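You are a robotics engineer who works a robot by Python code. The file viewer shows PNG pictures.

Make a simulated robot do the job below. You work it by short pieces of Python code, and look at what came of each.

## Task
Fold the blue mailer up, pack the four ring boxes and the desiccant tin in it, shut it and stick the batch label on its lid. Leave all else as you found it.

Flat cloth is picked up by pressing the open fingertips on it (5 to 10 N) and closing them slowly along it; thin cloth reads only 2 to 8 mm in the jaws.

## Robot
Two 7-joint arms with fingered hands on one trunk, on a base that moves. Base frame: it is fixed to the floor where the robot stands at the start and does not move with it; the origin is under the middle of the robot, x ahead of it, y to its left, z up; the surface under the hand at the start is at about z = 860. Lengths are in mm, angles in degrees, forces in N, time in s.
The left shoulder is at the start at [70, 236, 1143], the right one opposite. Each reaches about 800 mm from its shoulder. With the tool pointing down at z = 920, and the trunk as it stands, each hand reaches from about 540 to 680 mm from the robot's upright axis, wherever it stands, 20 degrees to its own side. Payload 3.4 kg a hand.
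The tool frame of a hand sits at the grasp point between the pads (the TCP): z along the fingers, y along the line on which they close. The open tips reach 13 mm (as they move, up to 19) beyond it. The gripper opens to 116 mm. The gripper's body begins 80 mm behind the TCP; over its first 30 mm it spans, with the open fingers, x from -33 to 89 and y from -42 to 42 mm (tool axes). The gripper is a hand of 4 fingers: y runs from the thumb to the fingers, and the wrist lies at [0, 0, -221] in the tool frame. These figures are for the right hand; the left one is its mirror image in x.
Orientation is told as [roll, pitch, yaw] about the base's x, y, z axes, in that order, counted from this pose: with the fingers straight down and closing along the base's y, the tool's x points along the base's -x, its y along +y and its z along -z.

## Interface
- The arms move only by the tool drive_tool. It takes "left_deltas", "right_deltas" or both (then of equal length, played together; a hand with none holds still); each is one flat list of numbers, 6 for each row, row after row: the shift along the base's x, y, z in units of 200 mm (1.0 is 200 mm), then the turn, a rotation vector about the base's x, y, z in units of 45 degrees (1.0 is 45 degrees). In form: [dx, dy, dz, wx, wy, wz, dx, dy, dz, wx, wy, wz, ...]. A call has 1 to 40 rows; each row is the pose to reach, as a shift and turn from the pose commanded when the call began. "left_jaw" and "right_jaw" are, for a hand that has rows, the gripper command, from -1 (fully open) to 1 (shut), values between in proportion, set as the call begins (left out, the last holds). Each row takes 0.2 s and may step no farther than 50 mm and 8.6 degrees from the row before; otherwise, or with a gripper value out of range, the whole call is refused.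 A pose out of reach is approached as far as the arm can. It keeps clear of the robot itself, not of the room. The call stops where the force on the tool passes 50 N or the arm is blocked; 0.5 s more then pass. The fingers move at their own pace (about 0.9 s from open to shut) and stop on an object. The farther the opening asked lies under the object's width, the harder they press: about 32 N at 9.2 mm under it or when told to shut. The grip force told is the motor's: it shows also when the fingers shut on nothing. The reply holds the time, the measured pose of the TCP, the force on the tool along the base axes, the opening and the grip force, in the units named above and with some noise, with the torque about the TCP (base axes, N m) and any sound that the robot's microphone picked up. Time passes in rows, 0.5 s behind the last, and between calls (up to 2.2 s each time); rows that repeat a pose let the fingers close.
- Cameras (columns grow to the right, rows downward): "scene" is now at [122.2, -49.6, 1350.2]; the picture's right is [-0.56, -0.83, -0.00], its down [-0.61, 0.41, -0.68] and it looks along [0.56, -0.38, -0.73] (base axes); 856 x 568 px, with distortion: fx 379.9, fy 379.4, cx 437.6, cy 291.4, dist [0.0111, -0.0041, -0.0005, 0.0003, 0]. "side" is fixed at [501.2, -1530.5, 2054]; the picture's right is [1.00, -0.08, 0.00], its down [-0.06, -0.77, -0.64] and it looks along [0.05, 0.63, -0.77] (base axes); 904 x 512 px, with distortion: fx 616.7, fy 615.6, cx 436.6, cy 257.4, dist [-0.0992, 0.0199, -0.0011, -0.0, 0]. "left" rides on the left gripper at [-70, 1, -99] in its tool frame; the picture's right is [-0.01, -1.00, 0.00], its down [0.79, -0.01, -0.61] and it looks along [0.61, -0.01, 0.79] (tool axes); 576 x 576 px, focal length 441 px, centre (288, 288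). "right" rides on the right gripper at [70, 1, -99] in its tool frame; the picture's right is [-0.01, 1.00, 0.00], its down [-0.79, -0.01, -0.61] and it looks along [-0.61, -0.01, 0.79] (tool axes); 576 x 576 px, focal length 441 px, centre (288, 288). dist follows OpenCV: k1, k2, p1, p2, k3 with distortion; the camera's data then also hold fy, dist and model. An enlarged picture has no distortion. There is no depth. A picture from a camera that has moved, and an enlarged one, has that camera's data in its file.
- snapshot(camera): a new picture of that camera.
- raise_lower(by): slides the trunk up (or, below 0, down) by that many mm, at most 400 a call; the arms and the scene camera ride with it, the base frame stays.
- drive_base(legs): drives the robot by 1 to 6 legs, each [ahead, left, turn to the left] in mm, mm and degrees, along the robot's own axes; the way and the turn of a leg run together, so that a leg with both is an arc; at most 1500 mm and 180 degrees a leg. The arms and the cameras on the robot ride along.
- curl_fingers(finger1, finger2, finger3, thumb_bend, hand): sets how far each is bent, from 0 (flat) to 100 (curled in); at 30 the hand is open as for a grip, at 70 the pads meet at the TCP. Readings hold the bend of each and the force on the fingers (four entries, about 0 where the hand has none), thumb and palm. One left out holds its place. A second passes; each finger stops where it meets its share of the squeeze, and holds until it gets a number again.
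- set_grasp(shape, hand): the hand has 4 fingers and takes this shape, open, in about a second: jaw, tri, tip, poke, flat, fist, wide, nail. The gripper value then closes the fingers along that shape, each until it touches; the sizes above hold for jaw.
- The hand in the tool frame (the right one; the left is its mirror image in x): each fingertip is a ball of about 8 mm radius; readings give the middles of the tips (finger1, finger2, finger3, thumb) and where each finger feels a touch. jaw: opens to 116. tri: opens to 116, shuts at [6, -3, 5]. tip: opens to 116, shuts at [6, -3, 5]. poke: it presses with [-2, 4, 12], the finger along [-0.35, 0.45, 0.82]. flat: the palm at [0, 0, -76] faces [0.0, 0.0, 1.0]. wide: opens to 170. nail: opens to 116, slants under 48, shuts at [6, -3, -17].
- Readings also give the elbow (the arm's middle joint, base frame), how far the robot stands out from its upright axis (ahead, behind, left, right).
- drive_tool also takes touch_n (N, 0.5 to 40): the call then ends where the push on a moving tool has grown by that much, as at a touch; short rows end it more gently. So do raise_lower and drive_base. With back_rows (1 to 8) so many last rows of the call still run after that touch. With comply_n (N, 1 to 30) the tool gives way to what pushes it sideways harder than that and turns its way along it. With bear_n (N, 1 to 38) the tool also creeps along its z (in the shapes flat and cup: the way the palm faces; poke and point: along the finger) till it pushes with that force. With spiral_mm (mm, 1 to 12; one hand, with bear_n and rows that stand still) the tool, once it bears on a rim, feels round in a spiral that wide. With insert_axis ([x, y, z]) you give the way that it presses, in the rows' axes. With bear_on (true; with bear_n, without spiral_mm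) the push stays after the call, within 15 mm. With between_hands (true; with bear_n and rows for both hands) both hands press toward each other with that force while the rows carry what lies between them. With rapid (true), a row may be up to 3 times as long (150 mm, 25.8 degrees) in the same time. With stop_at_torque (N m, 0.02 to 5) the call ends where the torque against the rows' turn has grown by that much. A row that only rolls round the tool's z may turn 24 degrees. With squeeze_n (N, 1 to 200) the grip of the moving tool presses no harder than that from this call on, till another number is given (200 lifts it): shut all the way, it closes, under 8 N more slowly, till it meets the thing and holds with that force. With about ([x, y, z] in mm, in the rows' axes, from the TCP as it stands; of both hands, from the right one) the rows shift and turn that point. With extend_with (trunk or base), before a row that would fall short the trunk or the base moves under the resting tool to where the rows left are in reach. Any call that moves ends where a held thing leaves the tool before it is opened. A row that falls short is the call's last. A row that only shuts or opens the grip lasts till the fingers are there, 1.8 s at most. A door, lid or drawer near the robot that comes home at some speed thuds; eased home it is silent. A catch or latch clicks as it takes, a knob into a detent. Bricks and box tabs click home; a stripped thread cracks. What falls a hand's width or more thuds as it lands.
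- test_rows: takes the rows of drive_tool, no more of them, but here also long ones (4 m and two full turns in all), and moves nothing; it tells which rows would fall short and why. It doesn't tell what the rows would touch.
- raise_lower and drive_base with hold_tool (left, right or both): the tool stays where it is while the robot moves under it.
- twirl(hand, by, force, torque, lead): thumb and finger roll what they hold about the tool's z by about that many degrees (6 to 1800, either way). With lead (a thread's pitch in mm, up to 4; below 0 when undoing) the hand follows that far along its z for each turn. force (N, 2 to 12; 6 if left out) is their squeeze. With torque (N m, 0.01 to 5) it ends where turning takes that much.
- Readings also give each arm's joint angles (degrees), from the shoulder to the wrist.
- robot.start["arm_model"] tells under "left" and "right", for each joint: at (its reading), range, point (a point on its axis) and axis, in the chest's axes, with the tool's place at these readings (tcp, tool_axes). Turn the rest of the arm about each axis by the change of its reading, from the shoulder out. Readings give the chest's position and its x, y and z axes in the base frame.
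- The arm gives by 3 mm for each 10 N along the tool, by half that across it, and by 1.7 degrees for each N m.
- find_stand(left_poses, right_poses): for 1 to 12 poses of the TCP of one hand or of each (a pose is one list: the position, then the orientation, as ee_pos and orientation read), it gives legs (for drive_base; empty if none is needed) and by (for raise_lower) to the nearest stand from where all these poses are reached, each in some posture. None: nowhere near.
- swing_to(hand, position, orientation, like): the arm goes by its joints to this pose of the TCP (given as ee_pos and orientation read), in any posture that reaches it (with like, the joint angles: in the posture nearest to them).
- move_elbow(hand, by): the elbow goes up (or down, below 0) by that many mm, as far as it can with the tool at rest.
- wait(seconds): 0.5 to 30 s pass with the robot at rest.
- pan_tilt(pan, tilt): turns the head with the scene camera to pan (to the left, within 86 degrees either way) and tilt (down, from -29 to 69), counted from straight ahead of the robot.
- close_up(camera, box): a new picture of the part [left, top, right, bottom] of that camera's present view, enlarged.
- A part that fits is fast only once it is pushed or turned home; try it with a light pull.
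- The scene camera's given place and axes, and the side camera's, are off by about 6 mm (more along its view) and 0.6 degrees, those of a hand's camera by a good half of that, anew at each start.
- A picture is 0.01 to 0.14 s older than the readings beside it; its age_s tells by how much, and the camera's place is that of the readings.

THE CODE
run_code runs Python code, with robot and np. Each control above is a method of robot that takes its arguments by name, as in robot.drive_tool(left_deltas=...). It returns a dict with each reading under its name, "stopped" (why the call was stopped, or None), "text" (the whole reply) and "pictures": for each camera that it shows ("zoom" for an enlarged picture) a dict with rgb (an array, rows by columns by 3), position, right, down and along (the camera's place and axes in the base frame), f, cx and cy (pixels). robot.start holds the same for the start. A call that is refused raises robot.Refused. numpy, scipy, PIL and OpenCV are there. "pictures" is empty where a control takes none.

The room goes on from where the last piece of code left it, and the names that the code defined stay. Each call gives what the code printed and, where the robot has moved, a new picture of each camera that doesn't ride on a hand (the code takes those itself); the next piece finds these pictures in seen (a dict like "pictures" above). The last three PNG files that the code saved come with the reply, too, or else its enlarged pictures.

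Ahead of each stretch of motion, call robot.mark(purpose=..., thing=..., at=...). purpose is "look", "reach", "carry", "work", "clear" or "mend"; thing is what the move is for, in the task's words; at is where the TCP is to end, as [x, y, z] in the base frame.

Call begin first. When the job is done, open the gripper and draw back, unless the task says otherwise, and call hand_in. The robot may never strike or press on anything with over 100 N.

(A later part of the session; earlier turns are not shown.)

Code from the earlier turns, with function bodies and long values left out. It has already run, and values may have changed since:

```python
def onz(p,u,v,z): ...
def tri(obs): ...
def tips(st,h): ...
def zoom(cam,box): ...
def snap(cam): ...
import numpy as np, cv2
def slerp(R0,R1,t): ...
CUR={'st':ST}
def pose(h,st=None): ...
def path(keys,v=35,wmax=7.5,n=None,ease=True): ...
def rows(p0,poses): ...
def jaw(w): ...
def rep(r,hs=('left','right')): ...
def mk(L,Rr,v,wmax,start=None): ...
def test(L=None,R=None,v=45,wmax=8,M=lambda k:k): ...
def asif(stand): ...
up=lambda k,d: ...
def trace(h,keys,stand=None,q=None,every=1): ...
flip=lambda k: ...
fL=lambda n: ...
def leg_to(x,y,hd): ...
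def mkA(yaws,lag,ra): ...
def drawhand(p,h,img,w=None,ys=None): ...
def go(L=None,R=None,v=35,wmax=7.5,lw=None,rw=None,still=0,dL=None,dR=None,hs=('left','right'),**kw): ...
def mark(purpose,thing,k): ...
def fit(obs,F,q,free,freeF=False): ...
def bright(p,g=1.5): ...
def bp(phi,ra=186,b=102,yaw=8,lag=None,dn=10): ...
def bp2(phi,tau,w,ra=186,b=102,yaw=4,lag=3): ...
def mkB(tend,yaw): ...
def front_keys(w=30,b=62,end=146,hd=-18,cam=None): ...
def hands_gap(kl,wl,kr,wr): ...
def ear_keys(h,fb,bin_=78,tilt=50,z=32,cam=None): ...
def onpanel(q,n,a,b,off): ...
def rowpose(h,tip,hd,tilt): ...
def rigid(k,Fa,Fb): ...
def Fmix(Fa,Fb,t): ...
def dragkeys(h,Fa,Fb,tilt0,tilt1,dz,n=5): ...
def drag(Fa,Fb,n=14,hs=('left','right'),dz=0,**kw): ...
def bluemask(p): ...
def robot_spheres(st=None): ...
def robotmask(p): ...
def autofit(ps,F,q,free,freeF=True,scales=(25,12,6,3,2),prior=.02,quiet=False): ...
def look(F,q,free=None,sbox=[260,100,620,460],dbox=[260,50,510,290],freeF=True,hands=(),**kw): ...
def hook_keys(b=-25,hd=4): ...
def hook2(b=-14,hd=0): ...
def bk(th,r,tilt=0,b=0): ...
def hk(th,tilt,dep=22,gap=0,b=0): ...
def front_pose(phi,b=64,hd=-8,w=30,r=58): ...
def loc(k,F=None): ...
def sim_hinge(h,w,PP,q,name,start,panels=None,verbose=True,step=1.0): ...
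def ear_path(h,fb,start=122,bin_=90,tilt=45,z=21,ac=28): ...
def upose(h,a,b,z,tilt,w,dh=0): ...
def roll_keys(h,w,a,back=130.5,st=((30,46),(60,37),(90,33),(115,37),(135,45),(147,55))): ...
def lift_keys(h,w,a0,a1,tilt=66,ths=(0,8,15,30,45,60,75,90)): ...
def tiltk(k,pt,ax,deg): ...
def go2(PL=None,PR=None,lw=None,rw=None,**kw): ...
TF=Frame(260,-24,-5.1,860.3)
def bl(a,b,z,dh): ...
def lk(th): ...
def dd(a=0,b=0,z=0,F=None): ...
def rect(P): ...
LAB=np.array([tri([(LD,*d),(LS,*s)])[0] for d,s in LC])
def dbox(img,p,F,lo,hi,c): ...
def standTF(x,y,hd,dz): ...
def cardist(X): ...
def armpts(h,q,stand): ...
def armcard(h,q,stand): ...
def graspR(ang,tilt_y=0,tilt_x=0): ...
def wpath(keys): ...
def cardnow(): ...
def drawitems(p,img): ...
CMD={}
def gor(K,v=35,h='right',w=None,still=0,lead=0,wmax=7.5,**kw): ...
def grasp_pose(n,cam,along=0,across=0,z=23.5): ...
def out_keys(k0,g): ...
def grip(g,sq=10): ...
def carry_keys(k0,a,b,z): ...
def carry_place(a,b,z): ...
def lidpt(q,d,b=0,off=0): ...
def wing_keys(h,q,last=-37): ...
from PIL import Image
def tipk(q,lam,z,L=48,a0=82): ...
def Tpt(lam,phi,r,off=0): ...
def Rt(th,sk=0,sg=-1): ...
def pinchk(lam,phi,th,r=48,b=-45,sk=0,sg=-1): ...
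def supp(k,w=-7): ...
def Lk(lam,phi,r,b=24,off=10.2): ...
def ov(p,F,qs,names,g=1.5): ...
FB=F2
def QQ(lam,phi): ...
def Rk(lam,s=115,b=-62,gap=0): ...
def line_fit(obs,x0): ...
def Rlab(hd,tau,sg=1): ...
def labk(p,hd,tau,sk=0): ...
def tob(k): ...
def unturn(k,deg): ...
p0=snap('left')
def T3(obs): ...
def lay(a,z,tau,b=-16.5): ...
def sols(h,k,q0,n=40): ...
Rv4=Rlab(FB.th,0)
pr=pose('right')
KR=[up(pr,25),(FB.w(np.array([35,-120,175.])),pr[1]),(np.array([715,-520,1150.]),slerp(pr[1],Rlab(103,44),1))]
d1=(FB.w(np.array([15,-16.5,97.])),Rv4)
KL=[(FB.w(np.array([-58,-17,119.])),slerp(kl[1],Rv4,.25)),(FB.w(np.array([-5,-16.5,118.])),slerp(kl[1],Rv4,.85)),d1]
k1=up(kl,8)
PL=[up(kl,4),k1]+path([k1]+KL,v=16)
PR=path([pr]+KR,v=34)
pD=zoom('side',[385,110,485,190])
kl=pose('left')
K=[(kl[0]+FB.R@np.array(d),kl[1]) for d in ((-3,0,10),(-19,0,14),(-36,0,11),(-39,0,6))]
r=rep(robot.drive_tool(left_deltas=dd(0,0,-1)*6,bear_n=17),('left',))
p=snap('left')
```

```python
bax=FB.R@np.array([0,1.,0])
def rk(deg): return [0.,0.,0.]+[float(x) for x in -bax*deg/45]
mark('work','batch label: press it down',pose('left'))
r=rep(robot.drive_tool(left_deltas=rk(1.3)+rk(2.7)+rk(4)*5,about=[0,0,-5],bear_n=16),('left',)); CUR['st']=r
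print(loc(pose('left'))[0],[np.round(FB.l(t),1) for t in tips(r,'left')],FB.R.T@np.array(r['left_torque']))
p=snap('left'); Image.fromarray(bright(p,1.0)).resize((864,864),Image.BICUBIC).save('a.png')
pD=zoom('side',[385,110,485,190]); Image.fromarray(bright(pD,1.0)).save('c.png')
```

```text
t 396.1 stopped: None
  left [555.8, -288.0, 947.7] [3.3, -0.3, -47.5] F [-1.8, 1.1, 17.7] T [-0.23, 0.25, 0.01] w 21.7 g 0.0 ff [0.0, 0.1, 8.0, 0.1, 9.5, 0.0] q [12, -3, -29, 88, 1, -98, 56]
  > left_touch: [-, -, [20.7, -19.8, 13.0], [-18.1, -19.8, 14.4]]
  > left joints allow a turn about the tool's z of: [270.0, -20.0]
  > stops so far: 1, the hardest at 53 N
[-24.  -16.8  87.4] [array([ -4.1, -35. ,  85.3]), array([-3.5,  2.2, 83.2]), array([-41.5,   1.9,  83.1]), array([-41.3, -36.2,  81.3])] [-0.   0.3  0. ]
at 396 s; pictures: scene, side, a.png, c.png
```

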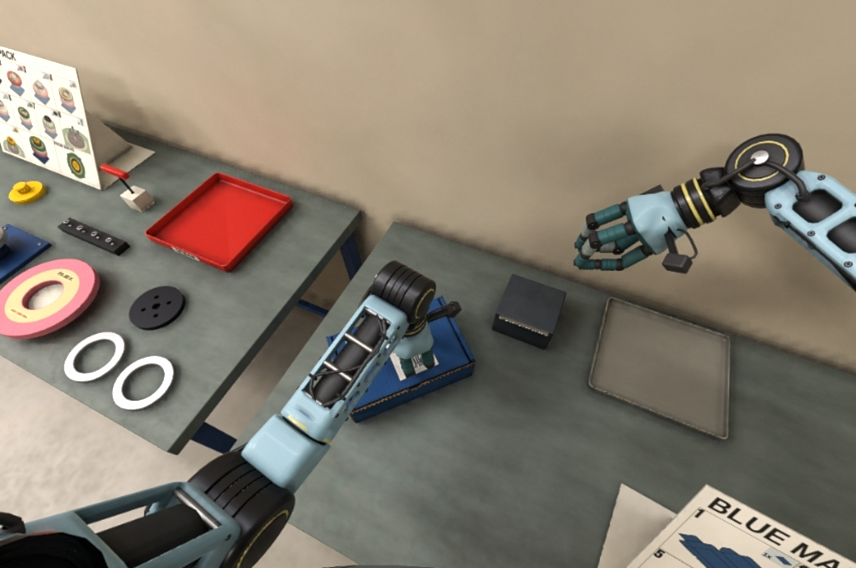

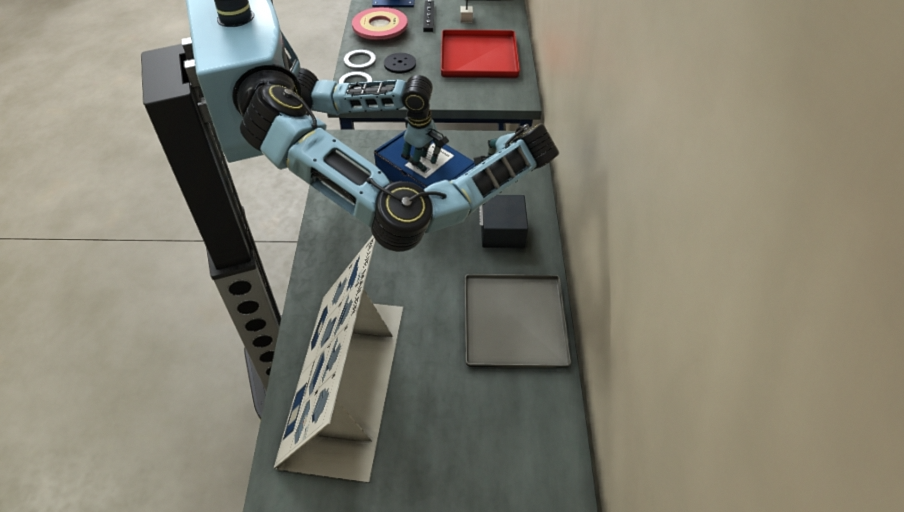

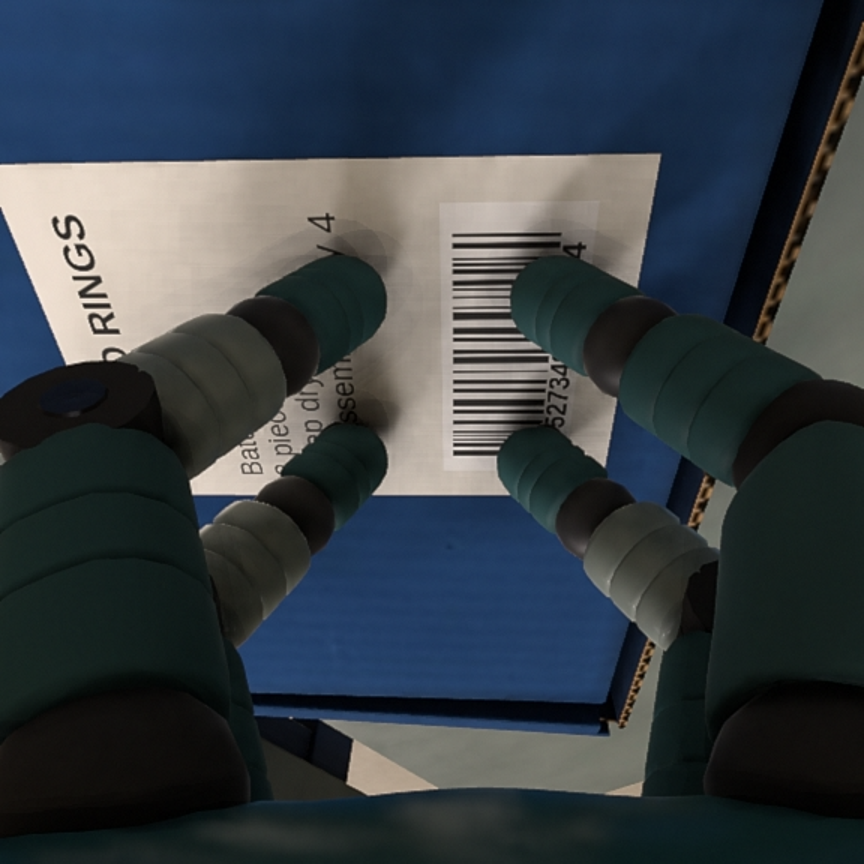

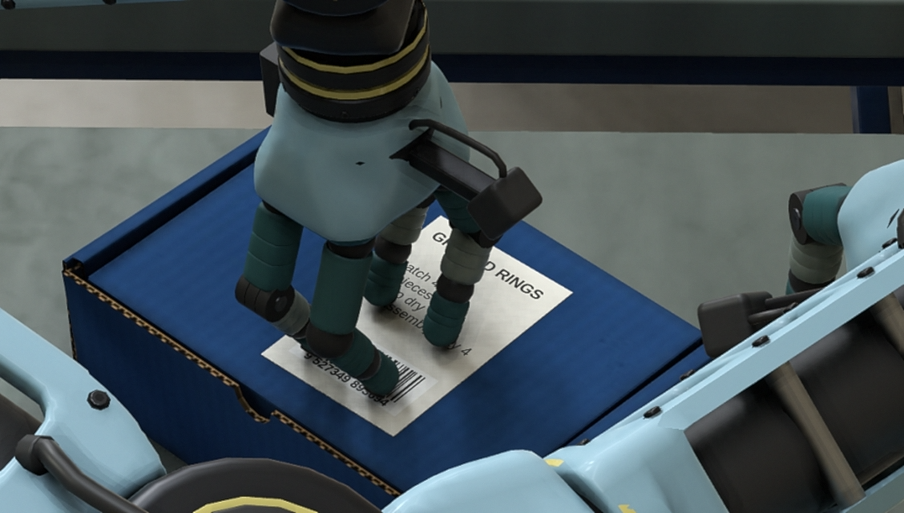

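```python
import copy
pp=dict(p0); pp['position']=np.array(p0['position'])+TF.R@np.array([1.4,-1.8,4.1])
for nm,uv in (('far',(1096-864,76)),('kink',(1238-864,133))): print(nm,TF.l(np.ravel(onz(pp,uv[0]/1.5,uv[1]/1.5,860.3+74.3))))
print([np.round(TF.l(x),1) for x in LAB])
z=zoom('left',[0,60,470,360]); Image.fromarray(bright(z,1.2)).save('a.png')
```

```text
far [ 554.3 -447.5   74.3]
kink [ 483.8 -447.2   74.3]
[array([ 440. , -368.2,   73.5]), array([ 439.3, -445. ,   74.1]), array([ 554.2, -445. ,   74.5]), array([ 554.6, -368.6,   74.3])]
at 396 s; pictures: a.png
```

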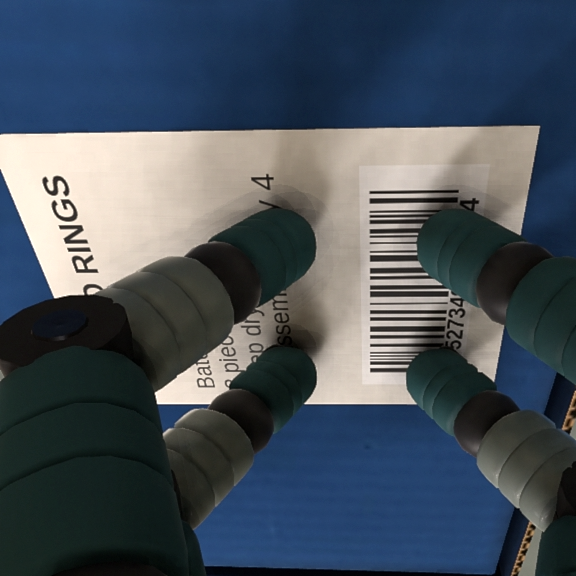

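```python
kl=pose('left'); CMD['left']=None
k1=(kl[0]+FB.R@np.array([-2,4,36]),kl[1])
end=(FB.w(np.array([-70,120,215.])),Rlab(FB.th-25,12))
test(L=[k1,end])
mark('clear','batch label',end)
r=gor([k1],v=16,h='left')
PL=path([pose('left'),end],v=30); PR=[pose('right')]
r=go2(PL,PR,lw=116,rw=116,squeeze_n=200)
ps=zoom('scene',[310,275,490,430]); Image.fromarray(bright(ps,1.0)).save('a.png')
p=snap('left'); Image.fromarray(bright(p,1.2)).resize((864,864),Image.BICUBIC).save('b.png')
pD=zoom('side',[365,115,495,215]); Image.fromarray(bright(pD,1.2)).save('c.png')
```

```text
every row is in reach
left fingertips at the last pose, as now bent (base frame): [[455.0, -230.0, 1069.0], [444.0, -193.0, 1068.0], [409.0, -204.0, 1061.0], [420.0, -240.0, 1060.0]]
3 rows t 397.3 err [-0.1  0.3 -5.1] F [-1.3, -0.3, 0.7] w 22.6 ff [0.0, 0.1, 0.1, 0.1, 0.0] q [12, -2, -29, 95, 0, -104, 56]  []
rows 8
t 399.4 stopped: None
  left [429.6, -220.1, 1073.9] [12.1, 0.1, -72.7] F [0.6, 0.2, 0.3] T [0.0, -0.02, -0.02] w 115.1 g 0.2 ff [0.0, 0.0, 0.1, 0.0, 0.0, 0.1] q [-7, 21, -24, 141, 10, -115, 36]
  right [715.2, -518.3, 1145.8] [44.0, 0.2, 13.0] F [0.3, -0.3, 0.7] T [-0.04, 0.03, -0.02] w 115.5 g 0.1 ff [0.1, 0.1, 0.0, 0.0, 0.1, 0.1] q [56, 55, -58, 83, -68, 73, 109]
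  > left joints allow a turn about the tool's z of: [250.0, -160.0]
  > right joints allow a turn about the tool's z of: [60.0, -280.0]
  > stops so far: 1, the hardest at 53 N
at 399 s; pictures: scene, side, a.png, b.png, c.png
```

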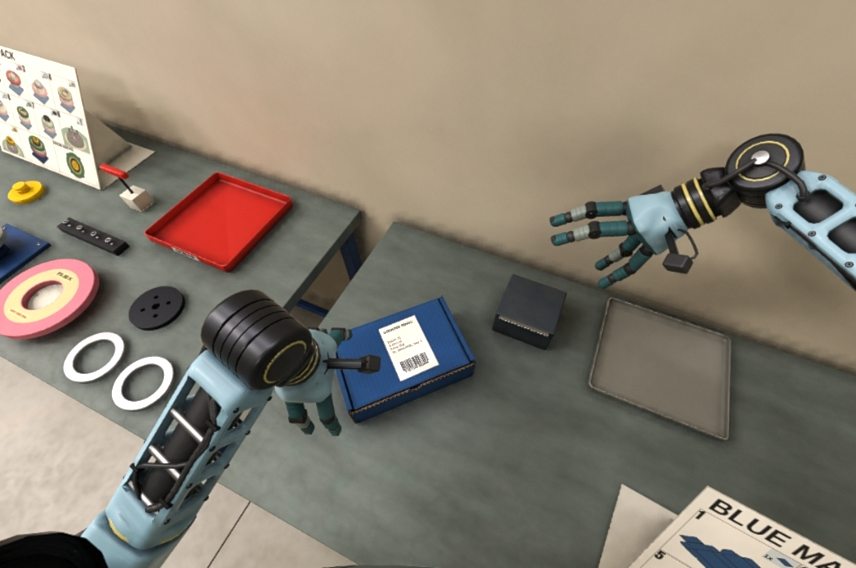

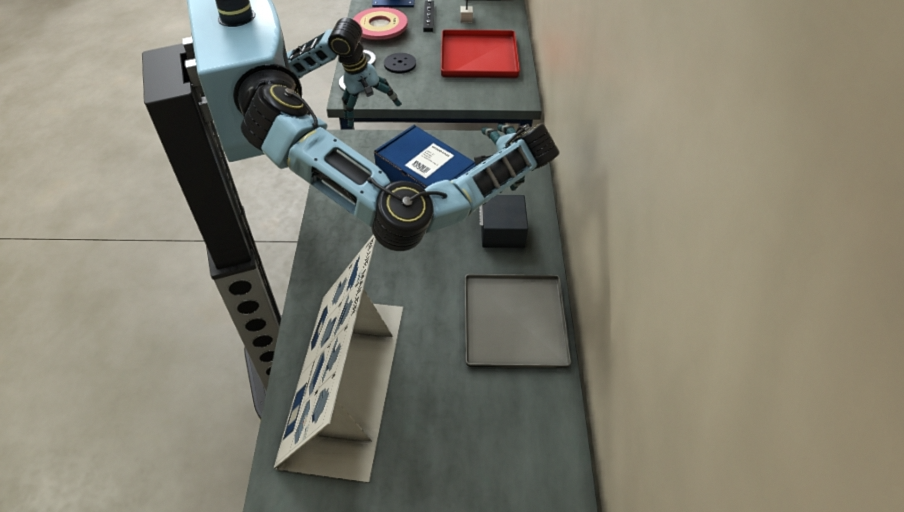

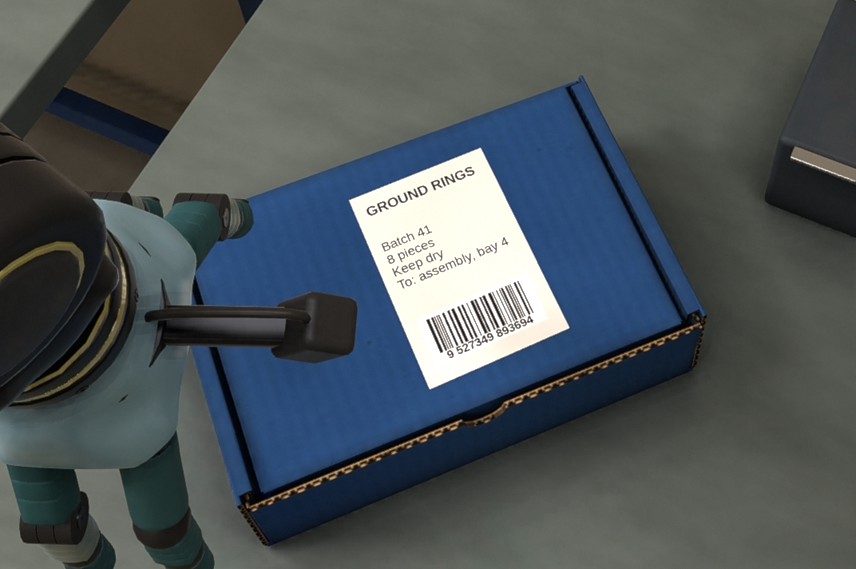

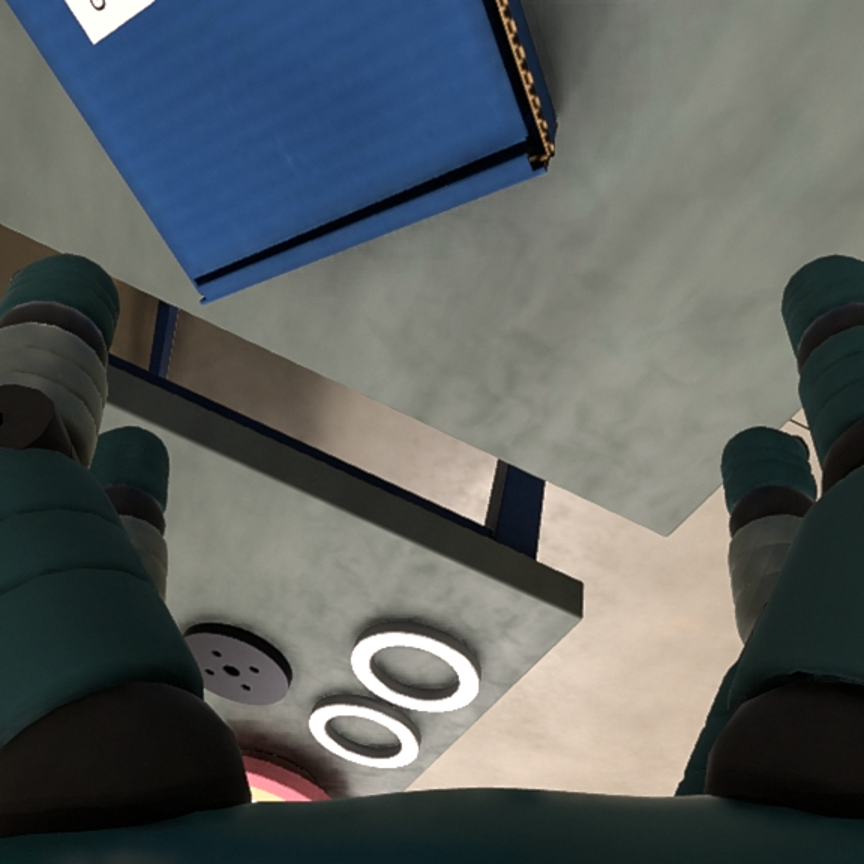

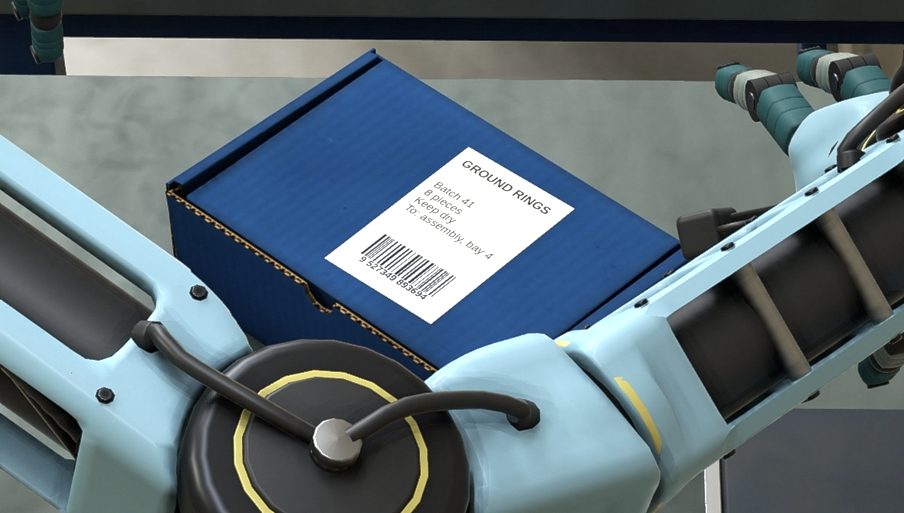

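```python
for a_,b_ in (((350,200),(468,148)),((481,149),(573,210)),((569,328),(431,323)),((429,389),(325,257))):
    X=tri([(ps,*a_),(pD,*b_)]); print(np.round(FB.l(X[0]),1),X[1])
X=tri([(ps,260,490),(pD,187,197)]); print('lid front left',np.round(FB.l(X[0]),1))
s0=robot.start['pictures']['side']['rgb']; s1=snap('side')['rgb']
Image.fromarray(np.hstack([s0[:,230:640],s1[:,230:640]])).resize((1640,1024),Image.BICUBIC).save('a.png')
print(CUR['st']['text'][-900:])
```

```text
[54.6 23.1 74.7] [0.6 0.6]
[ 56.7 -52.6  74.5] [0.7 0.7]
[-56.8 -56.   71.9] [1.2 1.2]
[-59.   20.1  71.9] [1.2 1.2]
lid front left [-73.5 111.2  68.7]
entation: [44.0, 0.2, 13.0]
right_contact_force: [0.3, -0.3, 0.7]
right_torque: [-0.04, 0.03, -0.02]
right_width: 115.5
right_grasp_force: 0.1
right_shape: jaw
right_bend: [30.0, 30.0, 30.0, 30.0]
right_finger forces: [0.1, 0.1, 0.0, 0.0, 0.1, 0.1]
right_fingertips: [[19.3, 65.8, 5.2], [-19.2, 65.7, 4.6], [-18.8, -66.5, 5.6], [17.8, -67.0, 6.2]]
right_joint angles: [55.7, 54.6, -58.3, 83.1, -68.1, 73.0, 108.9]
right_elbow: [491.7, -833.3, 1316.2]
left joints allow a turn about the tool's z of: [250.0, -160.0]
right joints allow a turn about the tool's z of: [60.0, -280.0]
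trunk travel left (down, up): [-909.0, 31.0]
robot x, y, heading: [157.5, -464.8, 15.3]
stands out: [564.0, 263.0, 389.0, 517.0]
chest position: [160.7, -464.5, 1402.9]
chest axes: [[0.965, 0.2623, -0.002], [-0.2623, 0.965, 0.0006], [0.0021, -0.0001, 1.0]]
head pan, tilt: [3.0, 56.0]
stops so far: 1, the hardest at 53 N
at 399 s; pictures: a.png
```

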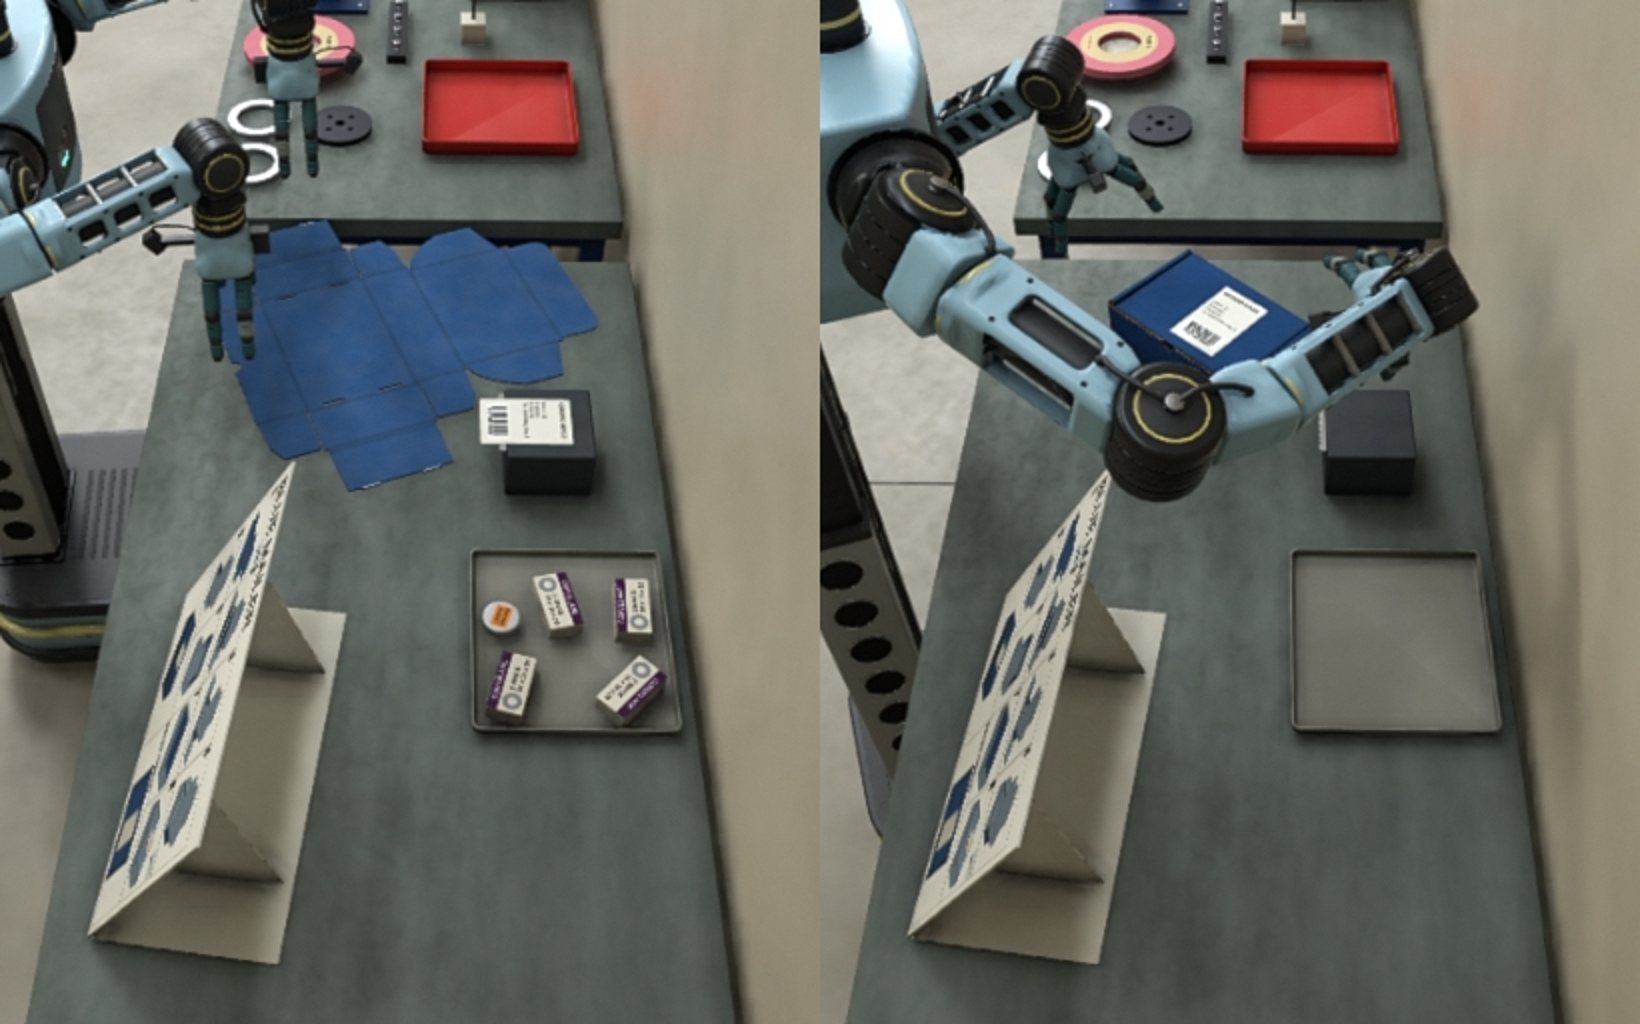

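Request:
hand_in()

```text
Handed in.
```

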